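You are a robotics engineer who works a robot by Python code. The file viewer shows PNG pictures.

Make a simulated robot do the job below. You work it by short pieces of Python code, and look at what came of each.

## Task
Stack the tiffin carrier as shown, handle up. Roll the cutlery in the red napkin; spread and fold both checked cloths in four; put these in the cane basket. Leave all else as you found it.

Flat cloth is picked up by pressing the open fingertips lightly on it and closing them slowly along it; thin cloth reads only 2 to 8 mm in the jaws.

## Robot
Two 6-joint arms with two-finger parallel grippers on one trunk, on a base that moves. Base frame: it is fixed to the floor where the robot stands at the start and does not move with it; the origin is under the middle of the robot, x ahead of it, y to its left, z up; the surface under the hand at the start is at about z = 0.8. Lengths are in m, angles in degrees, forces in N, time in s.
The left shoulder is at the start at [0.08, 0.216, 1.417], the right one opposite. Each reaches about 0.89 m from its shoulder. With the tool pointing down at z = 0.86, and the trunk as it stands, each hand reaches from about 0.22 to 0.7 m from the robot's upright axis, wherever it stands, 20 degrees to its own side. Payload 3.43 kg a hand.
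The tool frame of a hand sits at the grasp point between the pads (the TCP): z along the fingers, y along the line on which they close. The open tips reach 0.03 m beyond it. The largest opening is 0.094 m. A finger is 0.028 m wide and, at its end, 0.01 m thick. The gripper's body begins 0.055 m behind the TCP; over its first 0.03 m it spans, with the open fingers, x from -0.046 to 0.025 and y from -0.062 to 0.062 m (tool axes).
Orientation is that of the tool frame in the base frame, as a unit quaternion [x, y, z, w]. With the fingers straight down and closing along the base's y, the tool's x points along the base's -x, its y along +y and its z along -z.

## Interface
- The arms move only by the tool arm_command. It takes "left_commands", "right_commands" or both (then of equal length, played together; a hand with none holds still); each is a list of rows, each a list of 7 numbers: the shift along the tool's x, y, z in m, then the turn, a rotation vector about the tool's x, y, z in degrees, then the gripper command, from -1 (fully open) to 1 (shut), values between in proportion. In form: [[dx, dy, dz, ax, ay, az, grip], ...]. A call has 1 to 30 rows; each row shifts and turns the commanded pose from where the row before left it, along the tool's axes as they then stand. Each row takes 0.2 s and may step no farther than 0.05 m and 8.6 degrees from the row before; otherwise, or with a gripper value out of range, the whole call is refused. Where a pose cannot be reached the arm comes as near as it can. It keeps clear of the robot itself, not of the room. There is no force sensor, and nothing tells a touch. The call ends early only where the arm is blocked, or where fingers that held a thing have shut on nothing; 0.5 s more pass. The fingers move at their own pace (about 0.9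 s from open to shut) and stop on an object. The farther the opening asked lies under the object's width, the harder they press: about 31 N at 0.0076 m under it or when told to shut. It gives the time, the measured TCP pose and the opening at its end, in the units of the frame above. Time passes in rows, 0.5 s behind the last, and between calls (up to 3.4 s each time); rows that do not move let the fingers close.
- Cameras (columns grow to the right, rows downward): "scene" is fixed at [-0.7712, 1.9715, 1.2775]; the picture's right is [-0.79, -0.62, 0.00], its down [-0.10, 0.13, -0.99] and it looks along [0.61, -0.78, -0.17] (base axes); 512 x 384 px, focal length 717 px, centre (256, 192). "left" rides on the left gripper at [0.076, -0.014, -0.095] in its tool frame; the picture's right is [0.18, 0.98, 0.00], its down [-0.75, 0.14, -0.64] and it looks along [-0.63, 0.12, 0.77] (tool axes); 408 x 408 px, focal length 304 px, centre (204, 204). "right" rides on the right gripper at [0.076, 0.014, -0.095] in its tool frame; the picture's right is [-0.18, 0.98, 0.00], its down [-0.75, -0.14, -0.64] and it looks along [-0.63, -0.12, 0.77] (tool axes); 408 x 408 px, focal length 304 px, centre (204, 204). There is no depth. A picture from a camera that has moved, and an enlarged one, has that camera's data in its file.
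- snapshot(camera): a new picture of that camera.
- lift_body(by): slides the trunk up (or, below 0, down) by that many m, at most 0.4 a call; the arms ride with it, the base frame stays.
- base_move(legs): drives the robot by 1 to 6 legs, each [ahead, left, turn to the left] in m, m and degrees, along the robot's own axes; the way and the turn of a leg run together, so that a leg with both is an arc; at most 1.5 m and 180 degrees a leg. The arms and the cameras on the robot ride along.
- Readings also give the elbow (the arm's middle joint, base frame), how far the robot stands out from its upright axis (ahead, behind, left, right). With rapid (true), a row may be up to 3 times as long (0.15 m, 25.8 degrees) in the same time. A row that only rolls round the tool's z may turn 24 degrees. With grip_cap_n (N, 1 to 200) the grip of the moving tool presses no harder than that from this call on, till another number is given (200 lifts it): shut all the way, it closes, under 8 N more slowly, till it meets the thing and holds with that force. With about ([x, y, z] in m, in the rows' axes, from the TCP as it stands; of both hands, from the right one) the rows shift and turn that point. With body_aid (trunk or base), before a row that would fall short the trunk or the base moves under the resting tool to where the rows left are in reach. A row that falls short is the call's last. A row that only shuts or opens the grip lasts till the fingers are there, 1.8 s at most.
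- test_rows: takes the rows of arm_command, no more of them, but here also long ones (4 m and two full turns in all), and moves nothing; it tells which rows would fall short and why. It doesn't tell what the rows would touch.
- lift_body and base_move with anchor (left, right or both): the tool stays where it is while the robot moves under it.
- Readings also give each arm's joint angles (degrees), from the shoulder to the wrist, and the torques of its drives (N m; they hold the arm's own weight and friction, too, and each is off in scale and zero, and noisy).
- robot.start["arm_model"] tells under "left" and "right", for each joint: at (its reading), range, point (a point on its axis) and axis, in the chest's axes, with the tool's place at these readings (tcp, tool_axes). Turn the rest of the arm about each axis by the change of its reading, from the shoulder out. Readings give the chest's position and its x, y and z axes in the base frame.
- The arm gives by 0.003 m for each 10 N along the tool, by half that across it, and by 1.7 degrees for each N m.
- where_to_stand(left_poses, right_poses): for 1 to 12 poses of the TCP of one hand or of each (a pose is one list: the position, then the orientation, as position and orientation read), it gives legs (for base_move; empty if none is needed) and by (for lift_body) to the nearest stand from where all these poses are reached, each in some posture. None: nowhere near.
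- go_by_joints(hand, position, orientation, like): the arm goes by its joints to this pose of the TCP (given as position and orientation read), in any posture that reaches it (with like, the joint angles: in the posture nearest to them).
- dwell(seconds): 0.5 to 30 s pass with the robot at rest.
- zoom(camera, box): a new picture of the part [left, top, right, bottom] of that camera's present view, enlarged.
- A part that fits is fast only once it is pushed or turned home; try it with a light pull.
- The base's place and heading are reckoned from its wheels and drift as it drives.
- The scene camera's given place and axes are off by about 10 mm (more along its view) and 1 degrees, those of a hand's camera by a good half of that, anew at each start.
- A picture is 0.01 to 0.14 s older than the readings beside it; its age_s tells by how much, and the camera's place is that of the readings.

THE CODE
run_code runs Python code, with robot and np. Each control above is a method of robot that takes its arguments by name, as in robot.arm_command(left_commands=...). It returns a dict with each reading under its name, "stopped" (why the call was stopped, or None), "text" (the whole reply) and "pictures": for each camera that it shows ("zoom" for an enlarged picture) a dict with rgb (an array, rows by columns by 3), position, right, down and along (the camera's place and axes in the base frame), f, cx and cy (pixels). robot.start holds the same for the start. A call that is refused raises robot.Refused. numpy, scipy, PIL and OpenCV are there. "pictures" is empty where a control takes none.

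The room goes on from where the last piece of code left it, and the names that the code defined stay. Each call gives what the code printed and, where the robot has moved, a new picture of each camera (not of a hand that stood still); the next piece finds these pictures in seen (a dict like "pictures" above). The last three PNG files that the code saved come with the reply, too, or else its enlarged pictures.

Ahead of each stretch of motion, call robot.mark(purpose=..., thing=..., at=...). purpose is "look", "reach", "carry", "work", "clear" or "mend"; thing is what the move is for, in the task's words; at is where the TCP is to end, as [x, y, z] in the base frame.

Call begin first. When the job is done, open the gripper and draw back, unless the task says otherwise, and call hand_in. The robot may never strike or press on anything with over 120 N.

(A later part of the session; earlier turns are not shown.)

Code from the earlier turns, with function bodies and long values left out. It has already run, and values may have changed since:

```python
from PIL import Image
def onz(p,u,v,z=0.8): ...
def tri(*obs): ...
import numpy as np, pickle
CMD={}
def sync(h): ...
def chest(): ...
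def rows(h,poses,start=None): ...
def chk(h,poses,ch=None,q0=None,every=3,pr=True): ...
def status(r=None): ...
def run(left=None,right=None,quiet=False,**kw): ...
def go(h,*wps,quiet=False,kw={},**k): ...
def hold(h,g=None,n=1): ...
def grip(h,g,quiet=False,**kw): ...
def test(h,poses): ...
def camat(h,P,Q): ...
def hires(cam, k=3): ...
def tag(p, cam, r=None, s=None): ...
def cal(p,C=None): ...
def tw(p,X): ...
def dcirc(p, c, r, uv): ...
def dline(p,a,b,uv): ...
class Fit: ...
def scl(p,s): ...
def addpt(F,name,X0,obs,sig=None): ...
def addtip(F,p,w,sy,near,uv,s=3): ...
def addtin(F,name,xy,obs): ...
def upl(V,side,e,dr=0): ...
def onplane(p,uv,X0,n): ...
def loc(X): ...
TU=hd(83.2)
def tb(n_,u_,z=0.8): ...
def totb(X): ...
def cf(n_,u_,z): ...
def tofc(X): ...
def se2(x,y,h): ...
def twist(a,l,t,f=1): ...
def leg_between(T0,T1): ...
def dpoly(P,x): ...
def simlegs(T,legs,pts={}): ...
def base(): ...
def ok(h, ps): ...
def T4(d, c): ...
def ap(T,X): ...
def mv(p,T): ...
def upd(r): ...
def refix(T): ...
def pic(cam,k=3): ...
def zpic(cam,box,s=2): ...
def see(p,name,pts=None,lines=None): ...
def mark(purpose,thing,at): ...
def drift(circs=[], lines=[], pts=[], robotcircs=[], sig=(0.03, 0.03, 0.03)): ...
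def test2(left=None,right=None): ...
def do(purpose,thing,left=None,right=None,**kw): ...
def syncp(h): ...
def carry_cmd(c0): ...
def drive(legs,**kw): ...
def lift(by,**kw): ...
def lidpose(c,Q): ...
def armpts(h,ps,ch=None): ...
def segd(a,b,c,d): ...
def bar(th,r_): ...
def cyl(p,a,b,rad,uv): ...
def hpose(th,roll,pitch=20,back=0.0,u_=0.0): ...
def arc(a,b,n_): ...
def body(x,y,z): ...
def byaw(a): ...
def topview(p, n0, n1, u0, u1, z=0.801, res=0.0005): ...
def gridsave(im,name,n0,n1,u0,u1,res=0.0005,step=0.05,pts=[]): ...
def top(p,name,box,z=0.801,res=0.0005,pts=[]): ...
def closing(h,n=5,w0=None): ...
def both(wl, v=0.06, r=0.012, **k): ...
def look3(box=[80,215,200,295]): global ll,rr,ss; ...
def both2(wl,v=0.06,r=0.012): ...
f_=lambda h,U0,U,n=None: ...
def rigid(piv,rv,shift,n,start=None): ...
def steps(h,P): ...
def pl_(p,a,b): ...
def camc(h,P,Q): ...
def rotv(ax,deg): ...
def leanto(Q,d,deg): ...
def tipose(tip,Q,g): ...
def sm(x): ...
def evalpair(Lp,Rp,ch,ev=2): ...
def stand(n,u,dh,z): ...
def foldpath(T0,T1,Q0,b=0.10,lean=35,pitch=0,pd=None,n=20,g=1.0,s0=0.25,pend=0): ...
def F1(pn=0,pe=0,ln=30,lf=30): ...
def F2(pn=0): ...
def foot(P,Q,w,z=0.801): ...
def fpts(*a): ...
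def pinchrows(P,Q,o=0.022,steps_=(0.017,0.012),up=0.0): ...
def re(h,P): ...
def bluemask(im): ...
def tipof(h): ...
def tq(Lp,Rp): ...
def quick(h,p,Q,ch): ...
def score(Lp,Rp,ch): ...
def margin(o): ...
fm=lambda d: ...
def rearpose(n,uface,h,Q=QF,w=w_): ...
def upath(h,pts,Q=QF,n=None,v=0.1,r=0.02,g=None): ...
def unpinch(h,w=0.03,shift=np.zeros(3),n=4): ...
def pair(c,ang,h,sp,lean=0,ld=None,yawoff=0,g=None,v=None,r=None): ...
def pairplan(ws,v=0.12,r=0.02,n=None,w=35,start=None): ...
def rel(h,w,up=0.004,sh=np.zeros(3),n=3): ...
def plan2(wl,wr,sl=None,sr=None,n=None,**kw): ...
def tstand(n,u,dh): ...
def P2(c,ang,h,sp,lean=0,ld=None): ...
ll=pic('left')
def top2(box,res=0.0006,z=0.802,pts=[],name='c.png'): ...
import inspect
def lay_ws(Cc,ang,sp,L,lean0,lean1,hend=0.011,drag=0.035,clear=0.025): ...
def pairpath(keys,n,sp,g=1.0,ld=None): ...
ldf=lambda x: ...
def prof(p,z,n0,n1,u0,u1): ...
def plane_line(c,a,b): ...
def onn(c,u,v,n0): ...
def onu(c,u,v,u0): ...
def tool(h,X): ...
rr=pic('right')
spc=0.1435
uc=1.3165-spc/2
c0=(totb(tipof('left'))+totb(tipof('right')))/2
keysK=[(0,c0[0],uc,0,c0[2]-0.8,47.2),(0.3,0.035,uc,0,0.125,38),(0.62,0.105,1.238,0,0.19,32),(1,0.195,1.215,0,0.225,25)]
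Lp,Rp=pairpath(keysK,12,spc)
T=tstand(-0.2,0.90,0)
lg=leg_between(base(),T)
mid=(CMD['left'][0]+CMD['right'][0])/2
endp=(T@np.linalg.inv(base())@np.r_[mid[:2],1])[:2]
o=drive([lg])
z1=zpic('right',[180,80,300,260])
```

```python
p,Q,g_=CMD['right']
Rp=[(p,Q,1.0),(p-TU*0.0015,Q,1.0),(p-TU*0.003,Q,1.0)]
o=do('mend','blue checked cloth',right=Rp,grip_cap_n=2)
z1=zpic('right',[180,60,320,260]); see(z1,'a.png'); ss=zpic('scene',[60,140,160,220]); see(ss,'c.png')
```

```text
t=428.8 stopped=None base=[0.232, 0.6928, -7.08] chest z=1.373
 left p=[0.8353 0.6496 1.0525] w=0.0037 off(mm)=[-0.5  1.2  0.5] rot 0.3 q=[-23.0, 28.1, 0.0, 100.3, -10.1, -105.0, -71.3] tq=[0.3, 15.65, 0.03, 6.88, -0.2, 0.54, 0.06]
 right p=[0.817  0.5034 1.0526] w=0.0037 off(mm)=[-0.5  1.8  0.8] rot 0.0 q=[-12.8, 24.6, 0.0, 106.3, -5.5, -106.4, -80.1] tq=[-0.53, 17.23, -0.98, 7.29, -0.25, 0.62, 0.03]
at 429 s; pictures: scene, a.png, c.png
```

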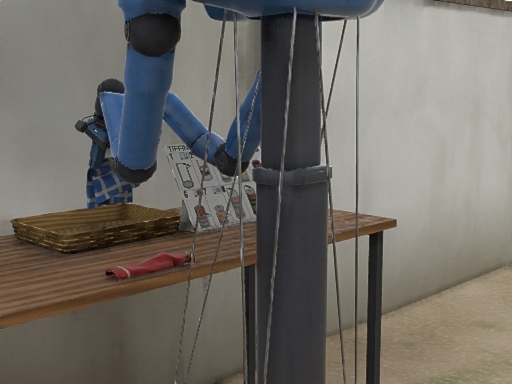

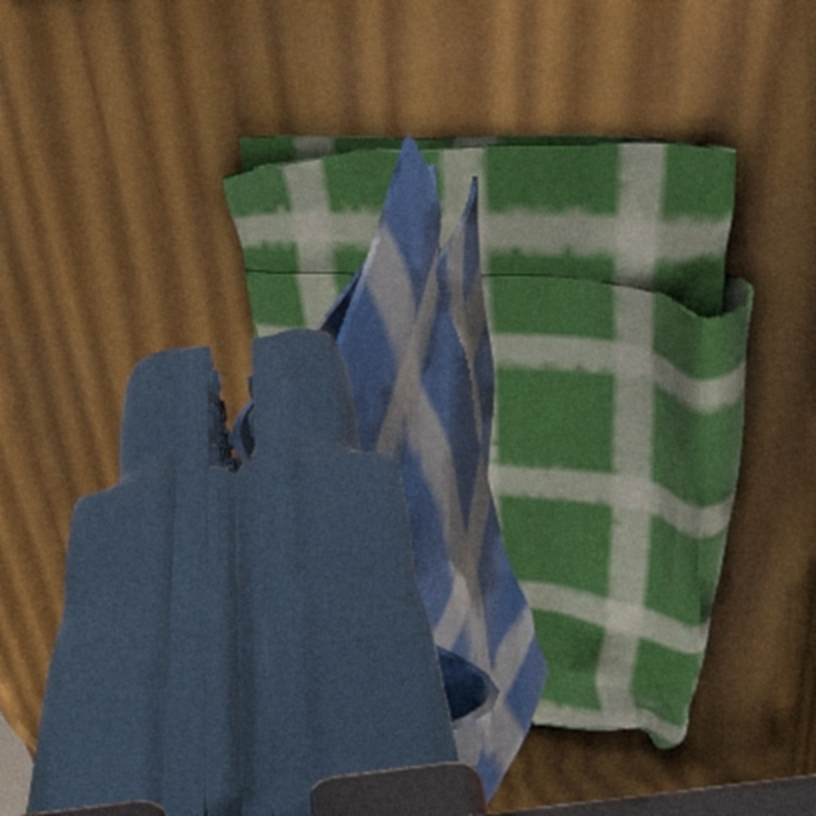

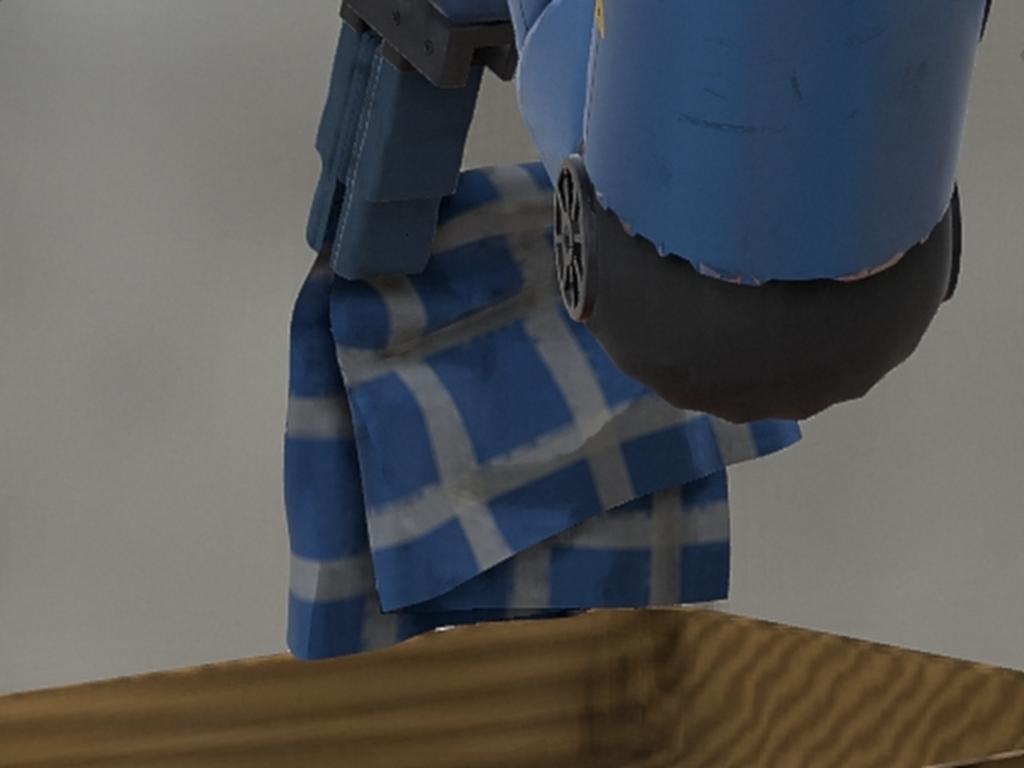

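```python
z2=zpic('right',[175,125,243,193]); 
im_new=Image.fromarray(z2['rgb']).resize((612,612))
im_old=Image.fromarray(rr['rgb']).crop((175*3,125*3,243*3,193*3)).resize((612,612),Image.BICUBIC)
from PIL import ImageEnhance
Image.fromarray(np.hstack([np.array(ImageEnhance.Brightness(i).enhance(1.6)) for i in (im_old,im_new)])).save('a.png')
cr=cal(z1); cs=cal(ss)
for nm,a,b in (('outer near corner',(410,138),(802,435)),('inner corner',(475,177),(728,598))):
    X,e=tri((cr,*a),(cs,*b)); print(nm,totb(X),np.round(e,4))
print(totb(tipof('right')),totb(tipof('left')))
```

```text
outer near corner [0.418  0.761  0.9539] [0.0014 0.0014]
inner corner [0.4225 0.788  0.9045] [0.0013 0.0013]
[0.4157 0.7679 1.0246] [0.4164 0.9159 1.0248]
at 429 s; pictures: a.png
```

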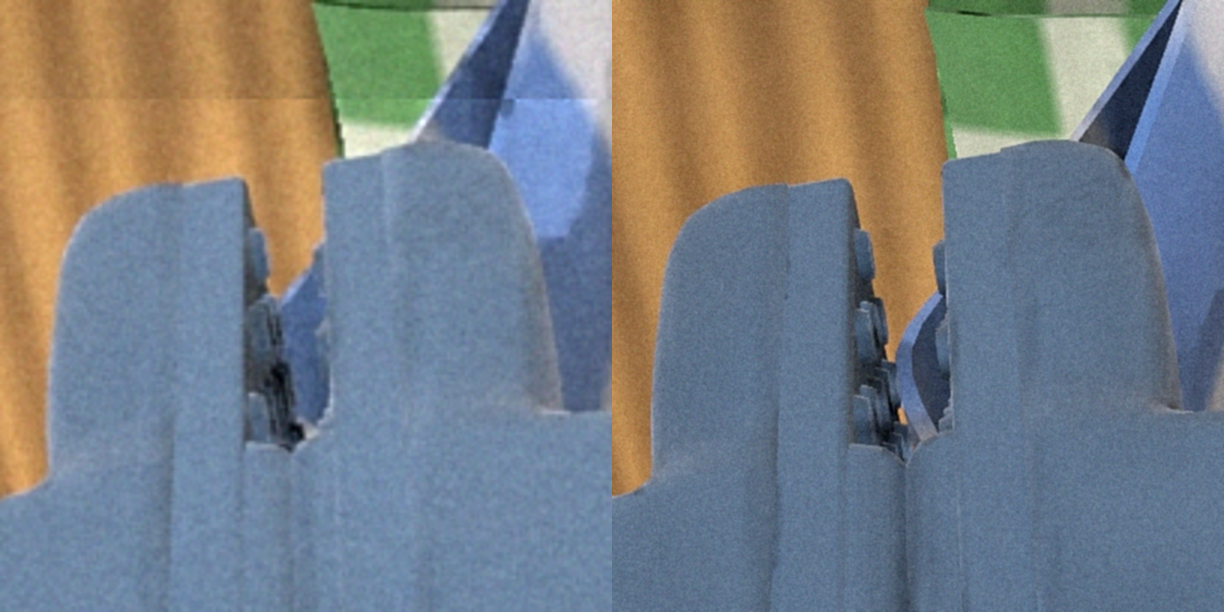

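```python
p,Q,g_=CMD['right']
Rp=[(p-TU*0.0015,Q,1.0),(p-TU*0.003,Q,1.0)]
o=do('mend','blue checked cloth',right=Rp,grip_cap_n=2)
im_old=im_new; z2=zpic('right',[175,125,243,193]); im_new=Image.fromarray(z2['rgb']).resize((612,612))
Image.fromarray(np.hstack([np.array(ImageEnhance.Brightness(i).enhance(1.6)) for i in (im_old,im_new)])).save('b.png')
z1=zpic('right',[180,60,320,260]); see(z1,'a.png'); ss=zpic('scene',[60,140,160,220]); see(ss,'c.png')
```

```text
t=429.7 stopped=None base=[0.232, 0.6929, -7.08] chest z=1.373
 left p=[0.8352 0.6493 1.0525] w=0.0037 off(mm)=[-0.6  0.9  0.5] rot 0.2 q=[-23.0, 28.1, 0.0, 100.3, -10.0, -105.0, -71.3] tq=[0.6, 15.53, -0.3, 6.89, -0.21, 0.53, 0.05]
 right p=[0.8167 0.5009 1.0531] w=0.0034 off(mm)=[-0.5  2.3  1.3] rot 0.0 q=[-12.5, 24.6, 0.0, 106.4, -5.4, -106.4, -80.4] tq=[0.19, 16.56, -1.59, 6.38, -0.4, 0.66, -0.06]
at 430 s; pictures: scene, b.png, a.png, c.png
```

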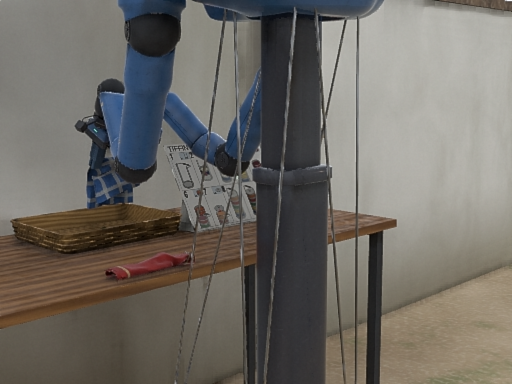

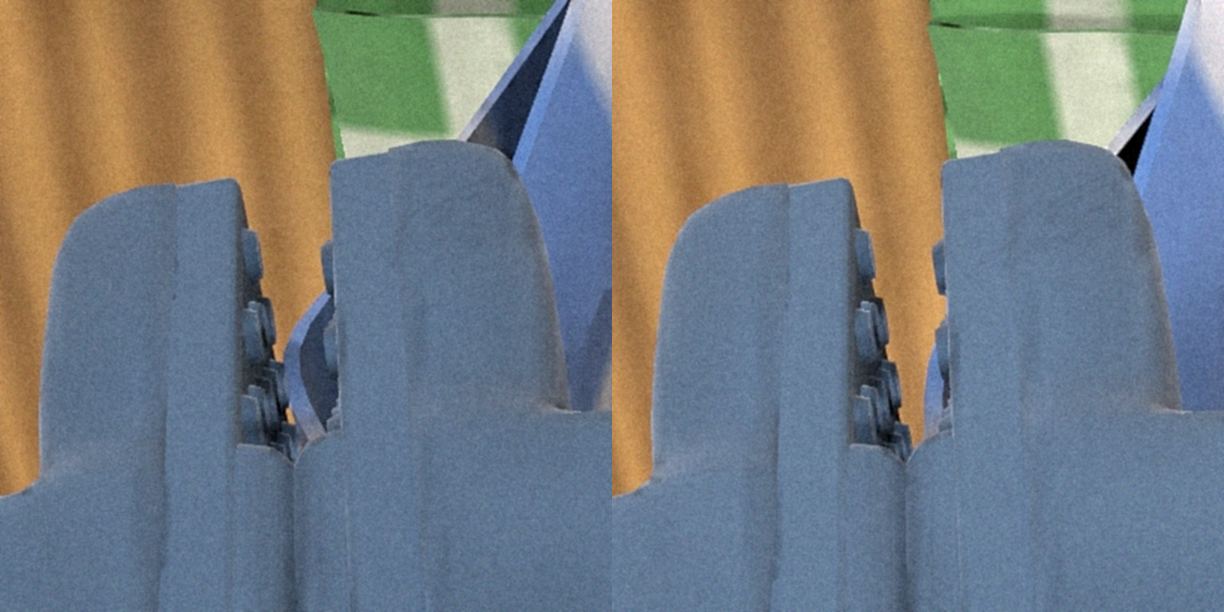

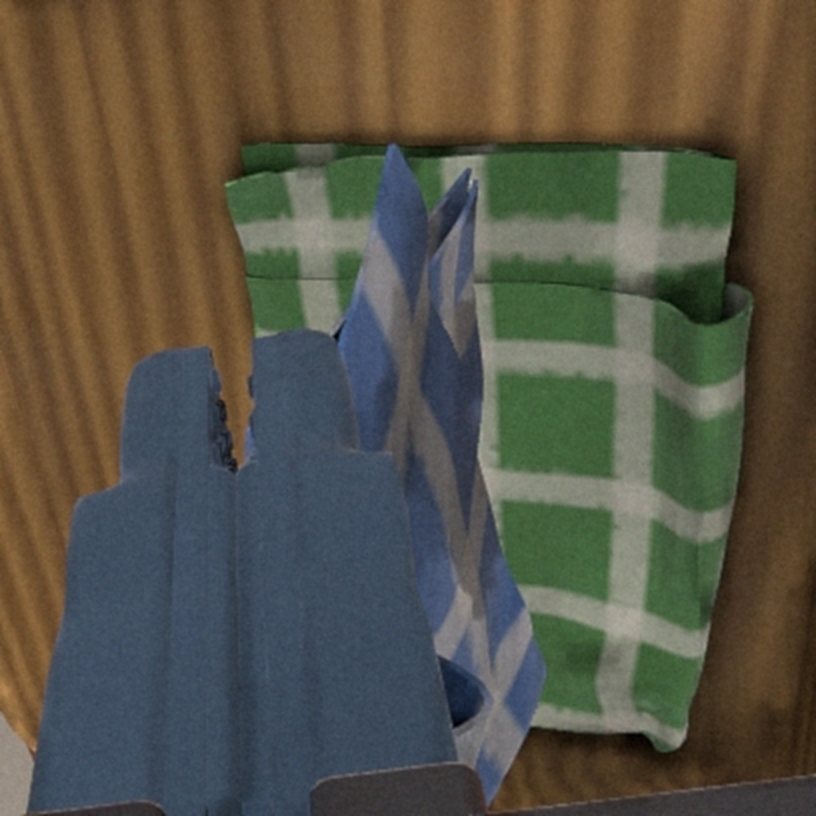

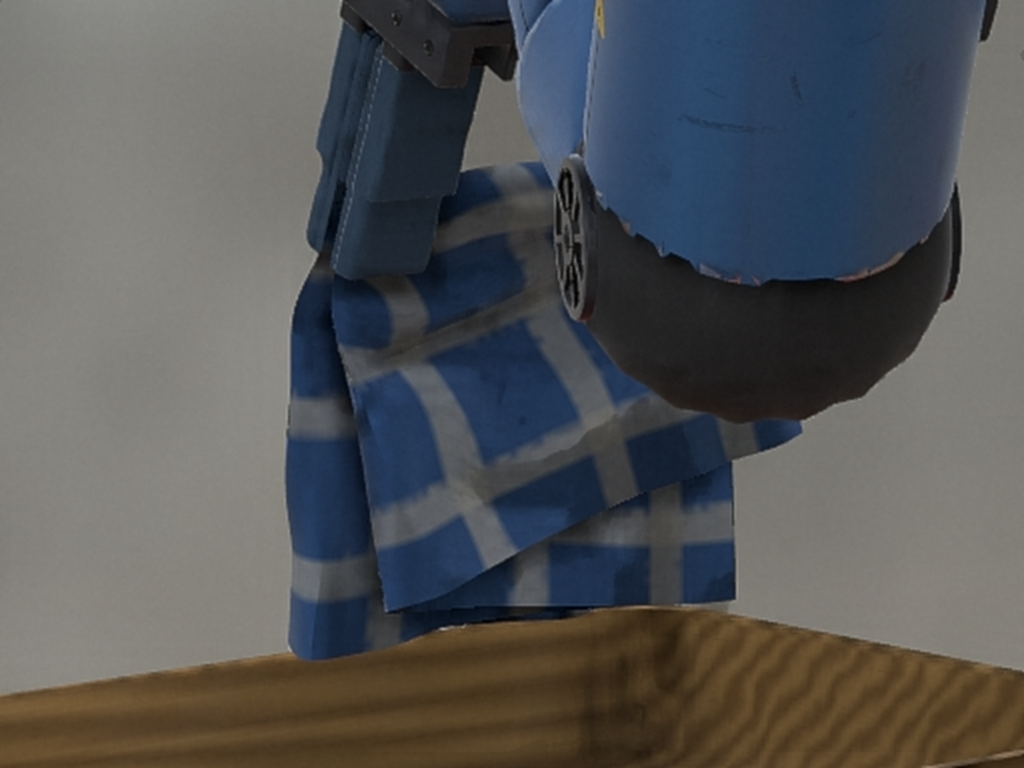

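```python
spd=np.linalg.norm(CMD['left'][0]-CMD['right'][0]); c0=(totb(tipof('left'))+totb(tipof('right')))/2; print(spd,c0)
keysL=[(0,c0[0],c0[1],0.3,c0[2]-0.8,25),(0.5,0.50,0.842,0,0.222,22),(1,0.565,0.842,0,0.205,18)]
Lp,Rp=pairpath(keysL,8,spd)
print(evalpair(Lp,Rp,chest(),ev=1),fm(score(Lp,Rp,chest())),tq(Lp,Rp),steps('left',Lp))
if tq(Lp,Rp)[0]:
    o=do('carry','blue checked cloth',left=Lp,right=Rp,grip_cap_n=10)
    look3([35,150,135,225])
```

```text
0.15090985538784685 [0.416  0.8404 1.0247]
({'left': (0.0, 7), 'right': (0.0, 7)}, 'arm gap 0.151 hand gap 0.151', 'q6min', [-103, -104], 'q4max', [95, 101], 'q4min', [45, 54]) {'q1L': 21.89, 'q1R': 11.58, 'D': 0.656, 'q6': 97.86, 'gap': 0.151} (True, '') (np.float64(0.02249881447632811), np.float64(1.0970982142857166))
t=432.2 stopped=None base=[0.232, 0.6928, -7.08] chest z=1.373
 left p=[0.9862 0.6334 1.0345] w=0.0044 off(mm)=[-0.7  1.4  1. ] rot 0.2 q=[-16.5, 55.7, 0.0, 46.2, -5.1, -84.6, -73.3] tq=[0.67, 22.14, -0.29, 7.53, -0.1, 0.38, -0.01]
 right p=[0.9674 0.4838 1.0346] w=0.0027 off(mm)=[-1.6  1.6  1.1] rot 0.2 q=[-9.2, 51.2, 0.0, 55.3, -2.9, -88.6, -81.6] tq=[0.11, 22.99, -1.16, 7.97, -0.27, 0.37, -0.06]
at 433 s; pictures: scene, right, left, a.png, b.png, c.png
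```

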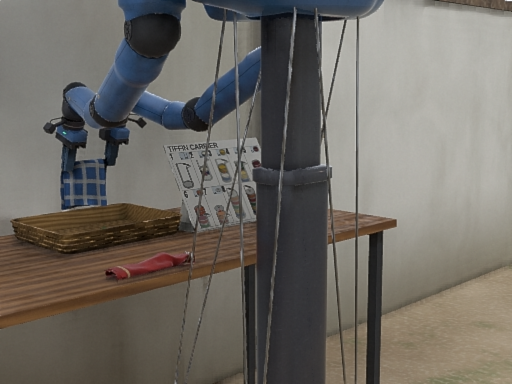

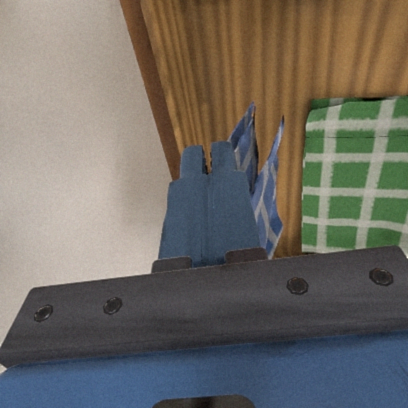

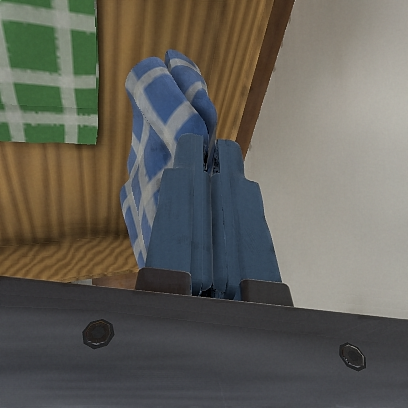

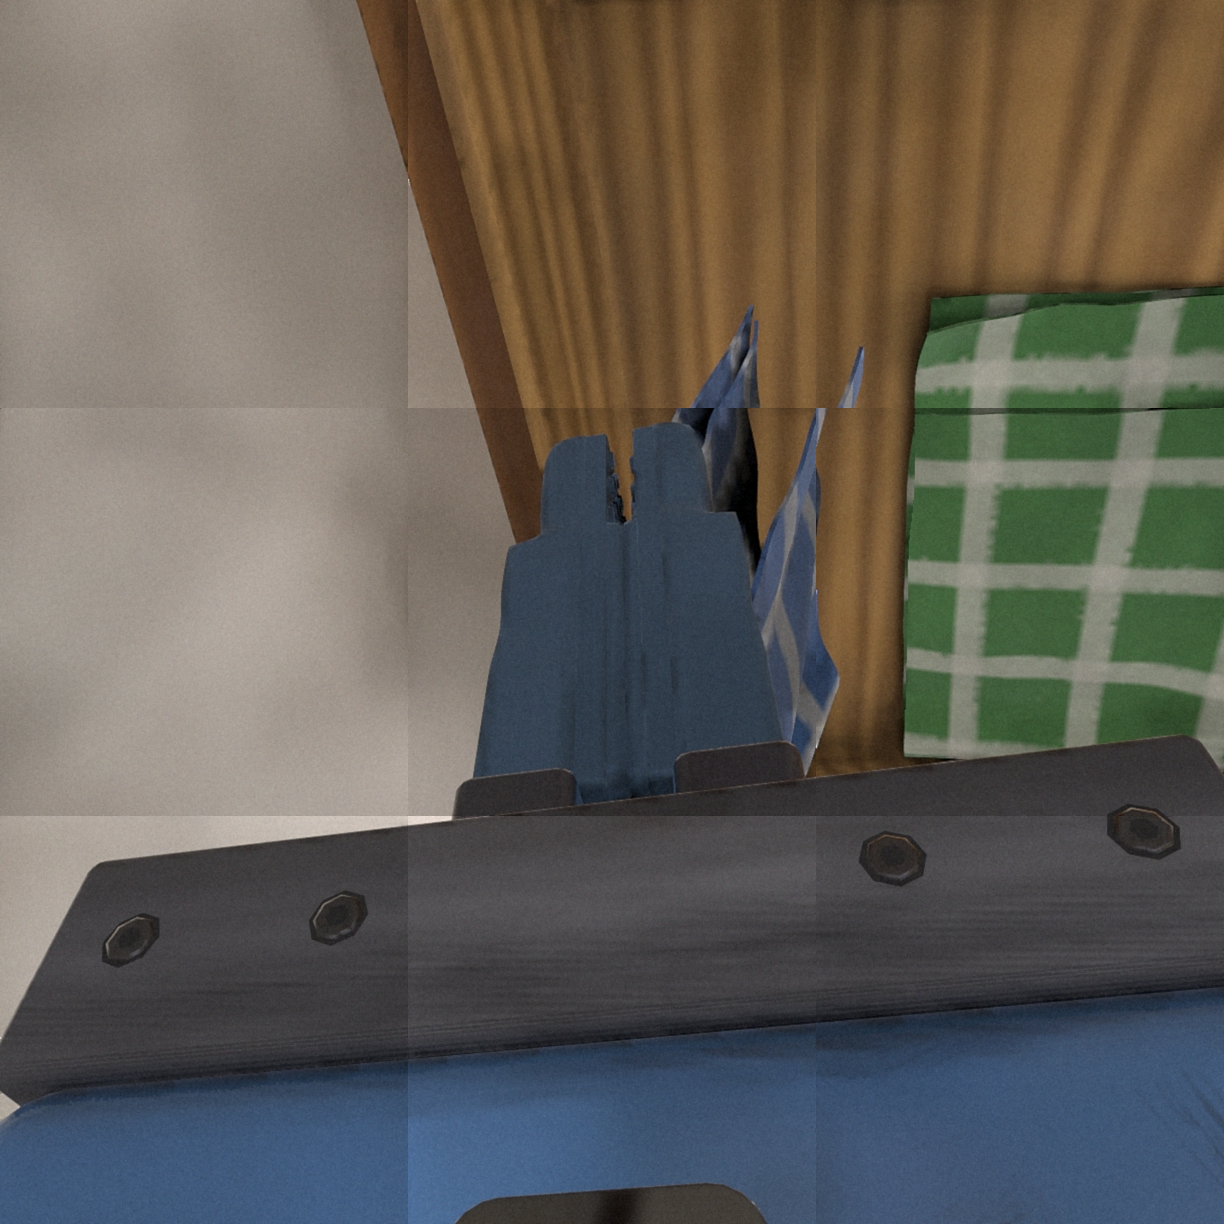

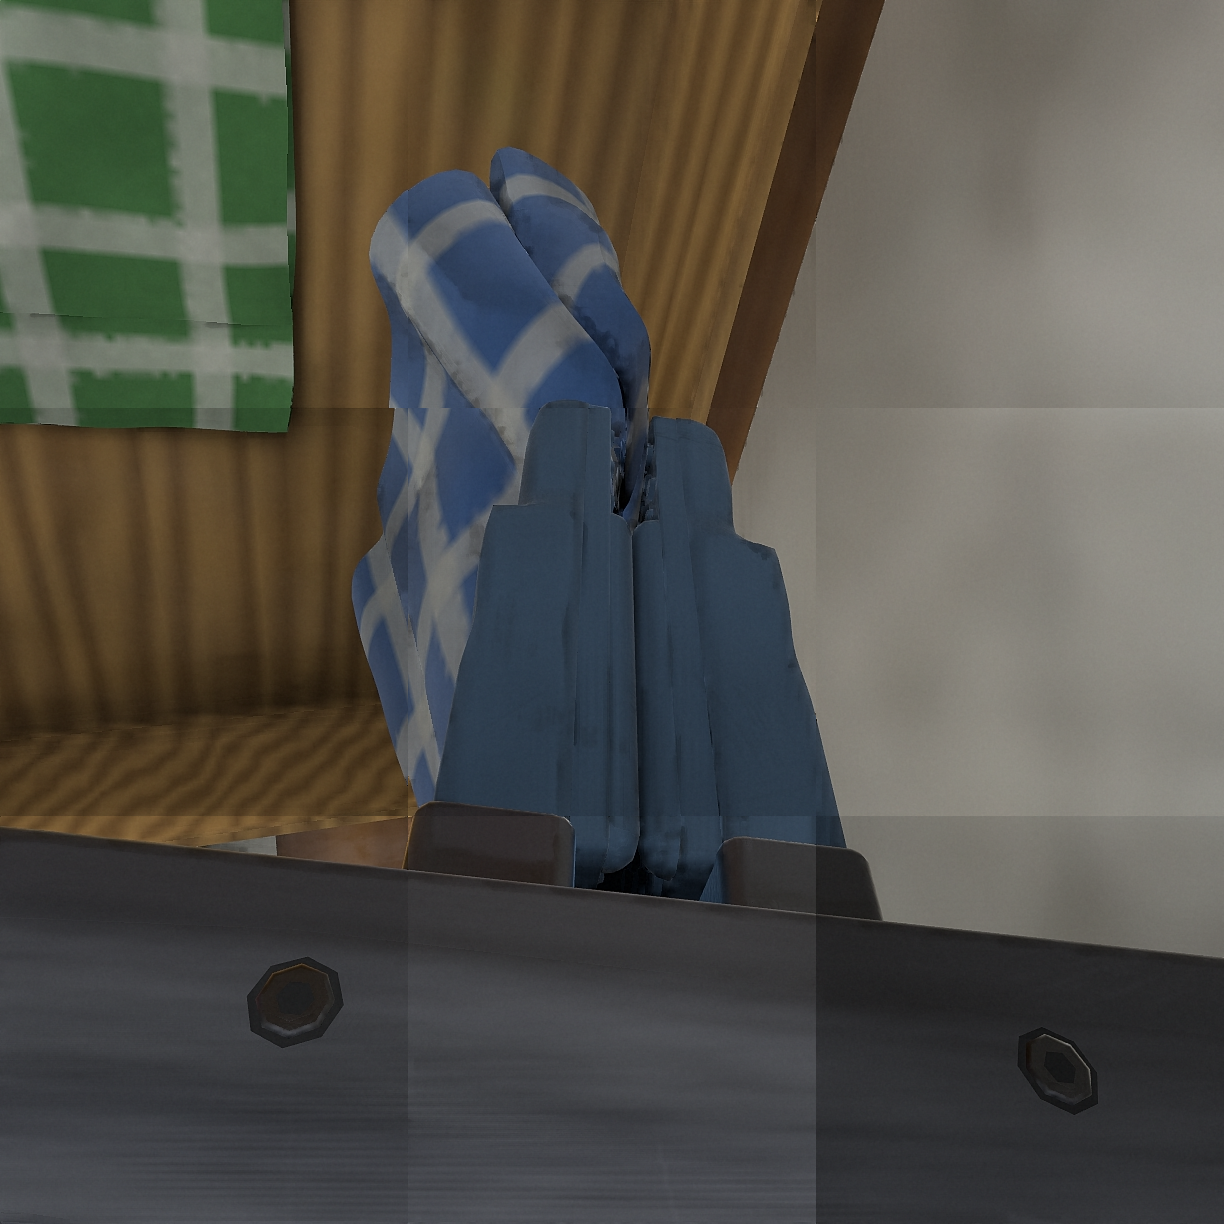

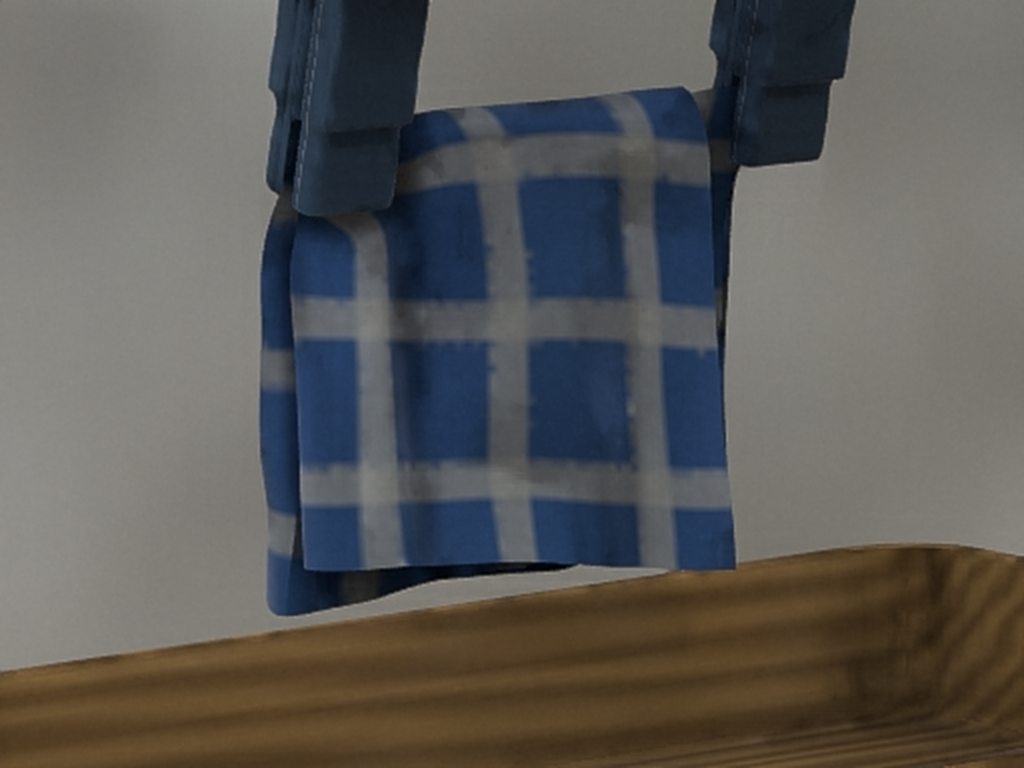

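```python
cr,cl,cs=cal(rr),cal(ll),cal(ss)
for nm,a,b in (('near R',(cr,862,348),(cs,735,568)),('near R (L cam)',(cl,352,590),(cr,862,348)),('near L',(cl,465,172),(cs,305,570)),('far L',(cl,510,148),(cs,272,612))):
    X,e=tri(a,b); print(nm,totb(X),np.round(e,4))
print('far R',onu(cr,752,305,0.782),onu(cr,752,305,0.79))
print(totb(tipof('left')),totb(tipof('right')))
print('green corner',totb(onz(cr,931,297,0.808)),totb(onz(cl,290,432,0.81)),totb(onz(cl,288,5,0.814)))
print('far rim',totb(onz(cr,415,0,0.858)),totb(onz(cl,707,420,0.858)),totb(onz(cl,815,35,0.858)))
chN=chest()
for c,h,ln in (((0.625,0.925),0.16,30),((0.625,0.925),0.16,35),((0.6,0.925),0.135,35),((0.44,0.925),0.03,30)):
    a,b=P2(c,0,h,spd,lean=ln); print(c,h,ln,fm(score([a],[b],chN)))
```

```text
near R [0.5404 0.8007 0.8815] [0.0025 0.0025]
near R (L cam) [0.5392 0.799  0.8802] [0.0002 0.0002]
near L [0.5626 0.9343 0.8965] [0.0024 0.0024]
far L [0.5762 0.9373 0.8826] [0.0029 0.0029]
far R [0.5676 0.782  0.8877] [0.5722 0.79   0.8675]
[0.565  0.9175 1.005 ] [0.565  0.7665 1.005 ]
green corner [0.5238 0.814  0.808 ] [0.5251 0.8154 0.81  ] [0.529  0.9462 0.814 ]
far rim [0.6624 0.7016 0.858 ] [0.661  0.8491 0.858 ] [0.6612 0.9654 0.858 ]
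(0.625, 0.925) 0.16 30 {'q1L': 9.091, 'q1R': 16.008, 'D': 0.688, 'q6': 180.0, 'gap': 0.0}
(0.625, 0.925) 0.16 35 {'q1L': 9.355, 'q1R': 16.425, 'D': 0.675, 'q6': 53.157, 'gap': 0.151}
(0.6, 0.925) 0.135 35 {'q1L': 9.764, 'q1R': 17.068, 'D': 0.661, 'q6': 54.463, 'gap': 0.151}
(0.44, 0.925) 0.03 30 {'q1L': 12.942, 'q1R': 21.965, 'D': 0.587, 'q6': 60.69, 'gap': 0.151}
at 433 s; pictures: none, as the robot has not moved
```

```python
uB=0.915
keysM=[(0,0.565,0.842,0,0.205,18),(0.25,0.595,0.885,0,0.195,29),(0.45,0.620,0.912,0,0.162,37),(0.58,0.617,uB,0,0.134,38),(0.68,0.600,uB,0,0.127,37),(0.85,0.565,uB,0,0.120,35),(1,0.535,uB,0,0.108,33)]
Lp,Rp=pairpath(keysM,16,spd)
print(evalpair(Lp,Rp,chest(),ev=1),fm(score(Lp,Rp,chest())),tq(Lp,Rp),steps('left',Lp))
if tq(Lp,Rp)[0]:
    o=do('carry','blue checked cloth',left=Lp,right=Rp,grip_cap_n=14)
    look3([0,160,140,265])
```

```text
({'left': (0.0, 1), 'right': (0.0, 6)}, 'arm gap 0.151 hand gap 0.151', 'q6min', [-82, -85], 'q4max', [69, 64], 'q4min', [46, 37]) {'q1L': 15.74, 'q1R': 17.801, 'D': 0.668, 'q6': 78.433, 'gap': 0.151} (True, '') (np.float64(0.017670095160425694), np.float64(2.925857053174938))
t=437.6 stopped=None base=[0.232, 0.6929, -7.08] chest z=1.373
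 left p=[0.9575 0.7101 0.9339] w=0.0044 off(mm)=[-1.2  1.2  0.7] rot 0.5 q=[-11.8, 30.9, 0.0, 70.1, -7.2, -68.4, -76.7] tq=[0.02, 17.93, -0.37, 7.91, -0.05, 0.8, 0.05]
 right p=[0.9391 0.5612 0.9342] w=0.0027 off(mm)=[-1.8  2.1  1. ] rot 0.2 q=[-18.1, 34.2, 0.0, 64.6, -10.6, -67.3, -71.0] tq=[0.1, 20.26, -0.81, 7.57, -0.28, 0.72, -0.12]
at 438 s; pictures: scene, right, left, a.png, b.png, c.png
```

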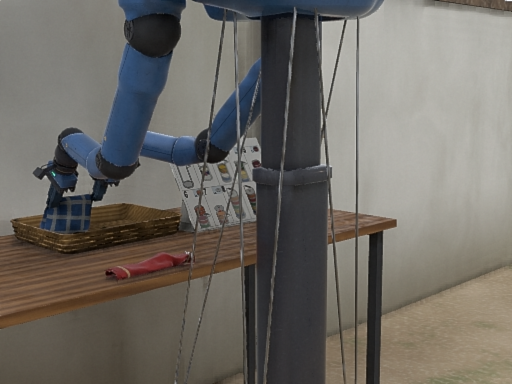

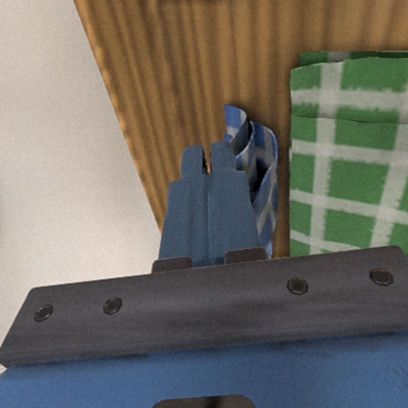

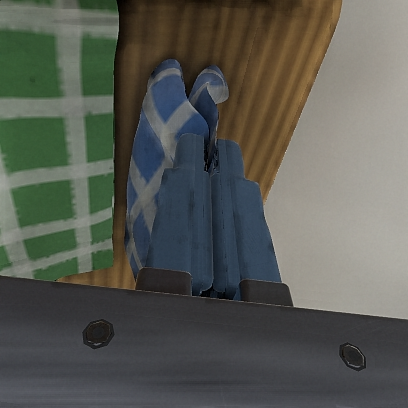

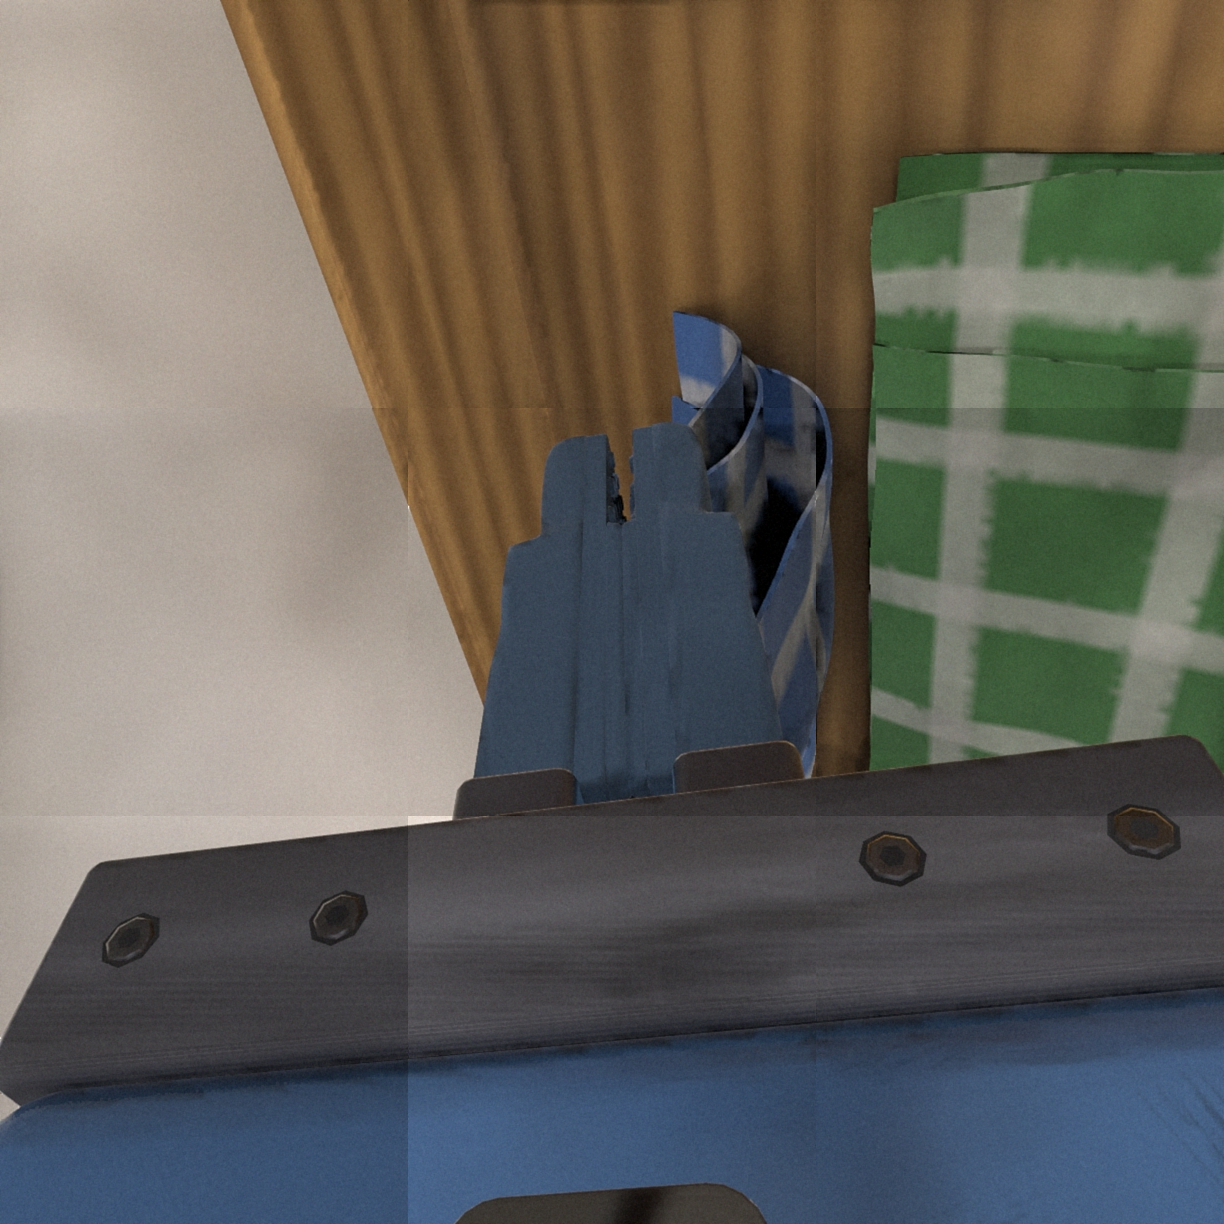

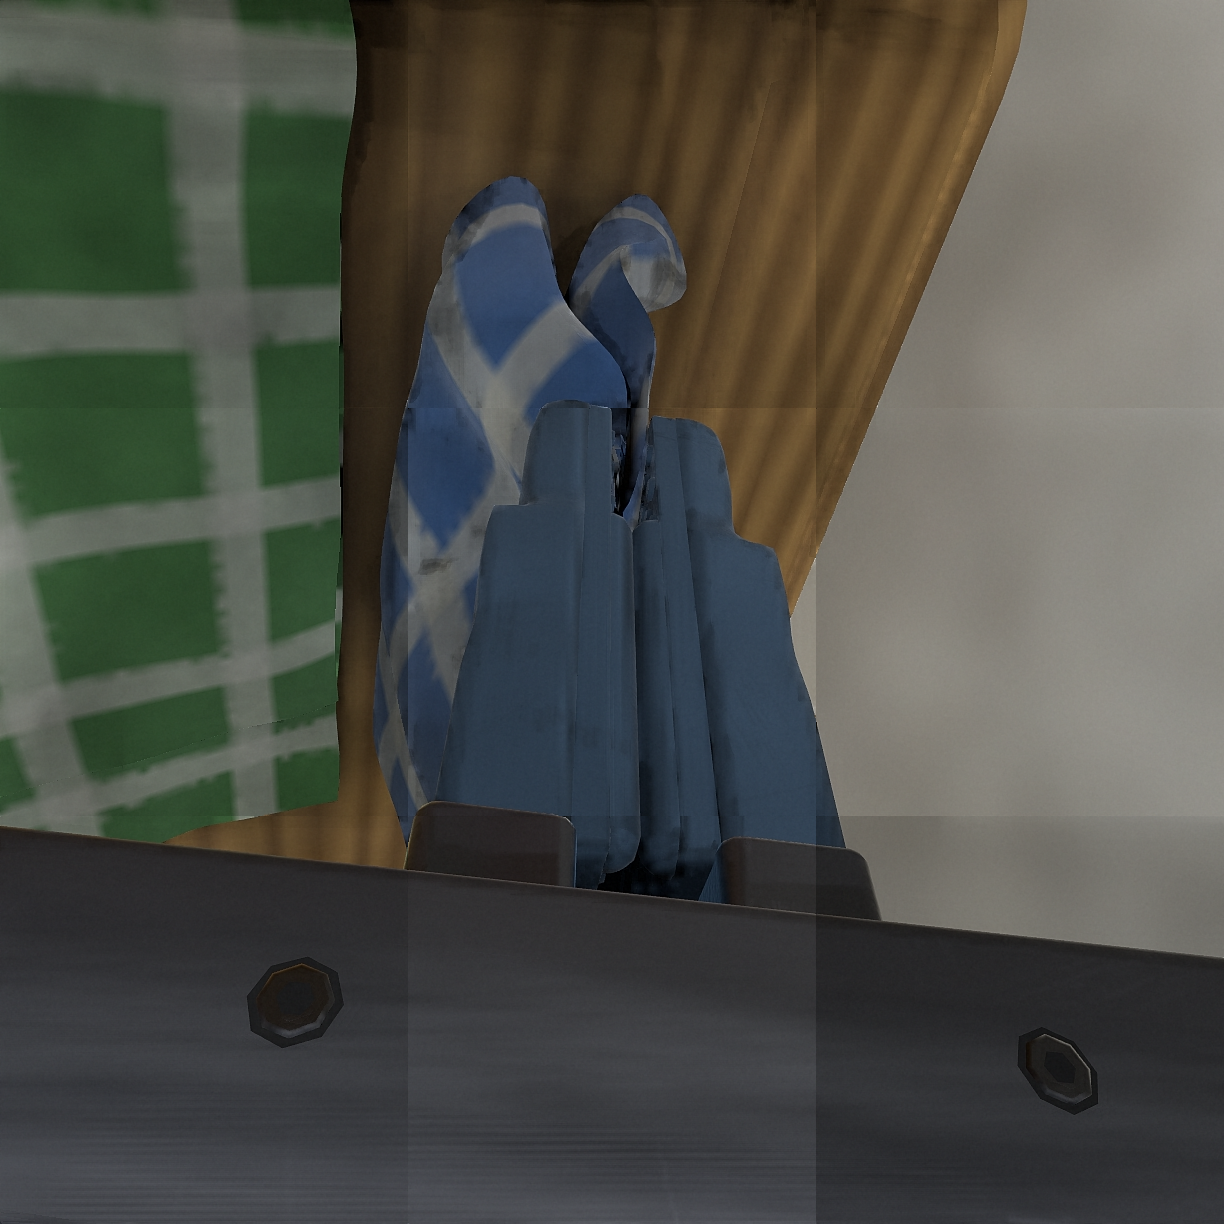

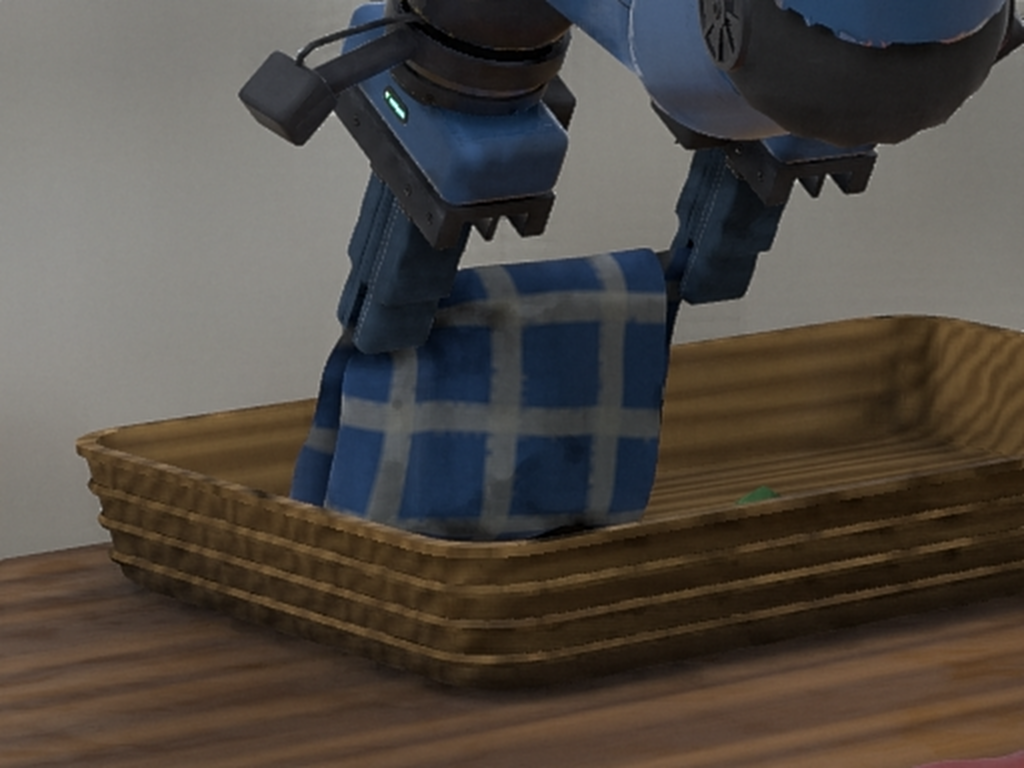

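```python
cr=cal(rr); hc=totb(onz(cr,673,311,0.811)); print('far corner',hc)
ne=float(np.clip(hc[0]-0.126,0.45,0.48)); print(ne)
keysN=[(0,0.535,uB,0,0.108,33),(0.35,0.535-(0.535-ne)*0.38,uB,0,0.08,31),(0.75,ne+0.014,uB,0,0.046,29),(1,ne,uB,0,0.031,28)]
Lp,Rp=pairpath(keysN,7,spd)
print(tq(Lp,Rp),steps('left',Lp))
o=do('carry','blue checked cloth',left=Lp,right=Rp,grip_cap_n=14)
look3([0,160,140,265])
```

```text
far corner [0.5843 0.8515 0.811 ]
0.45829152870864487
(True, '') (np.float64(0.01769968116480111), np.float64(0.8458794668265842))
t=439.7 stopped=None base=[0.232, 0.6928, -7.08] chest z=1.373
 left p=[0.8839 0.7181 0.8574] w=0.0044 off(mm)=[-0.9  0.4 -0.1] rot 0.3 q=[-13.3, 20.3, 0.0, 75.0, -6.8, -68.0, -75.0] tq=[0.56, 14.39, -0.32, 7.94, 0.01, 0.56, 0.03]
 right p=[0.8656 0.5692 0.8584] w=0.0027 off(mm)=[-1.3  1.3  0.9] rot 0.3 q=[-20.1, 23.5, 0.0, 70.2, -10.2, -67.3, -68.6] tq=[-0.03, 16.72, -0.73, 8.5, -0.33, 0.57, -0.05]
at 440 s; pictures: scene, right, left, a.png, b.png, c.png
```

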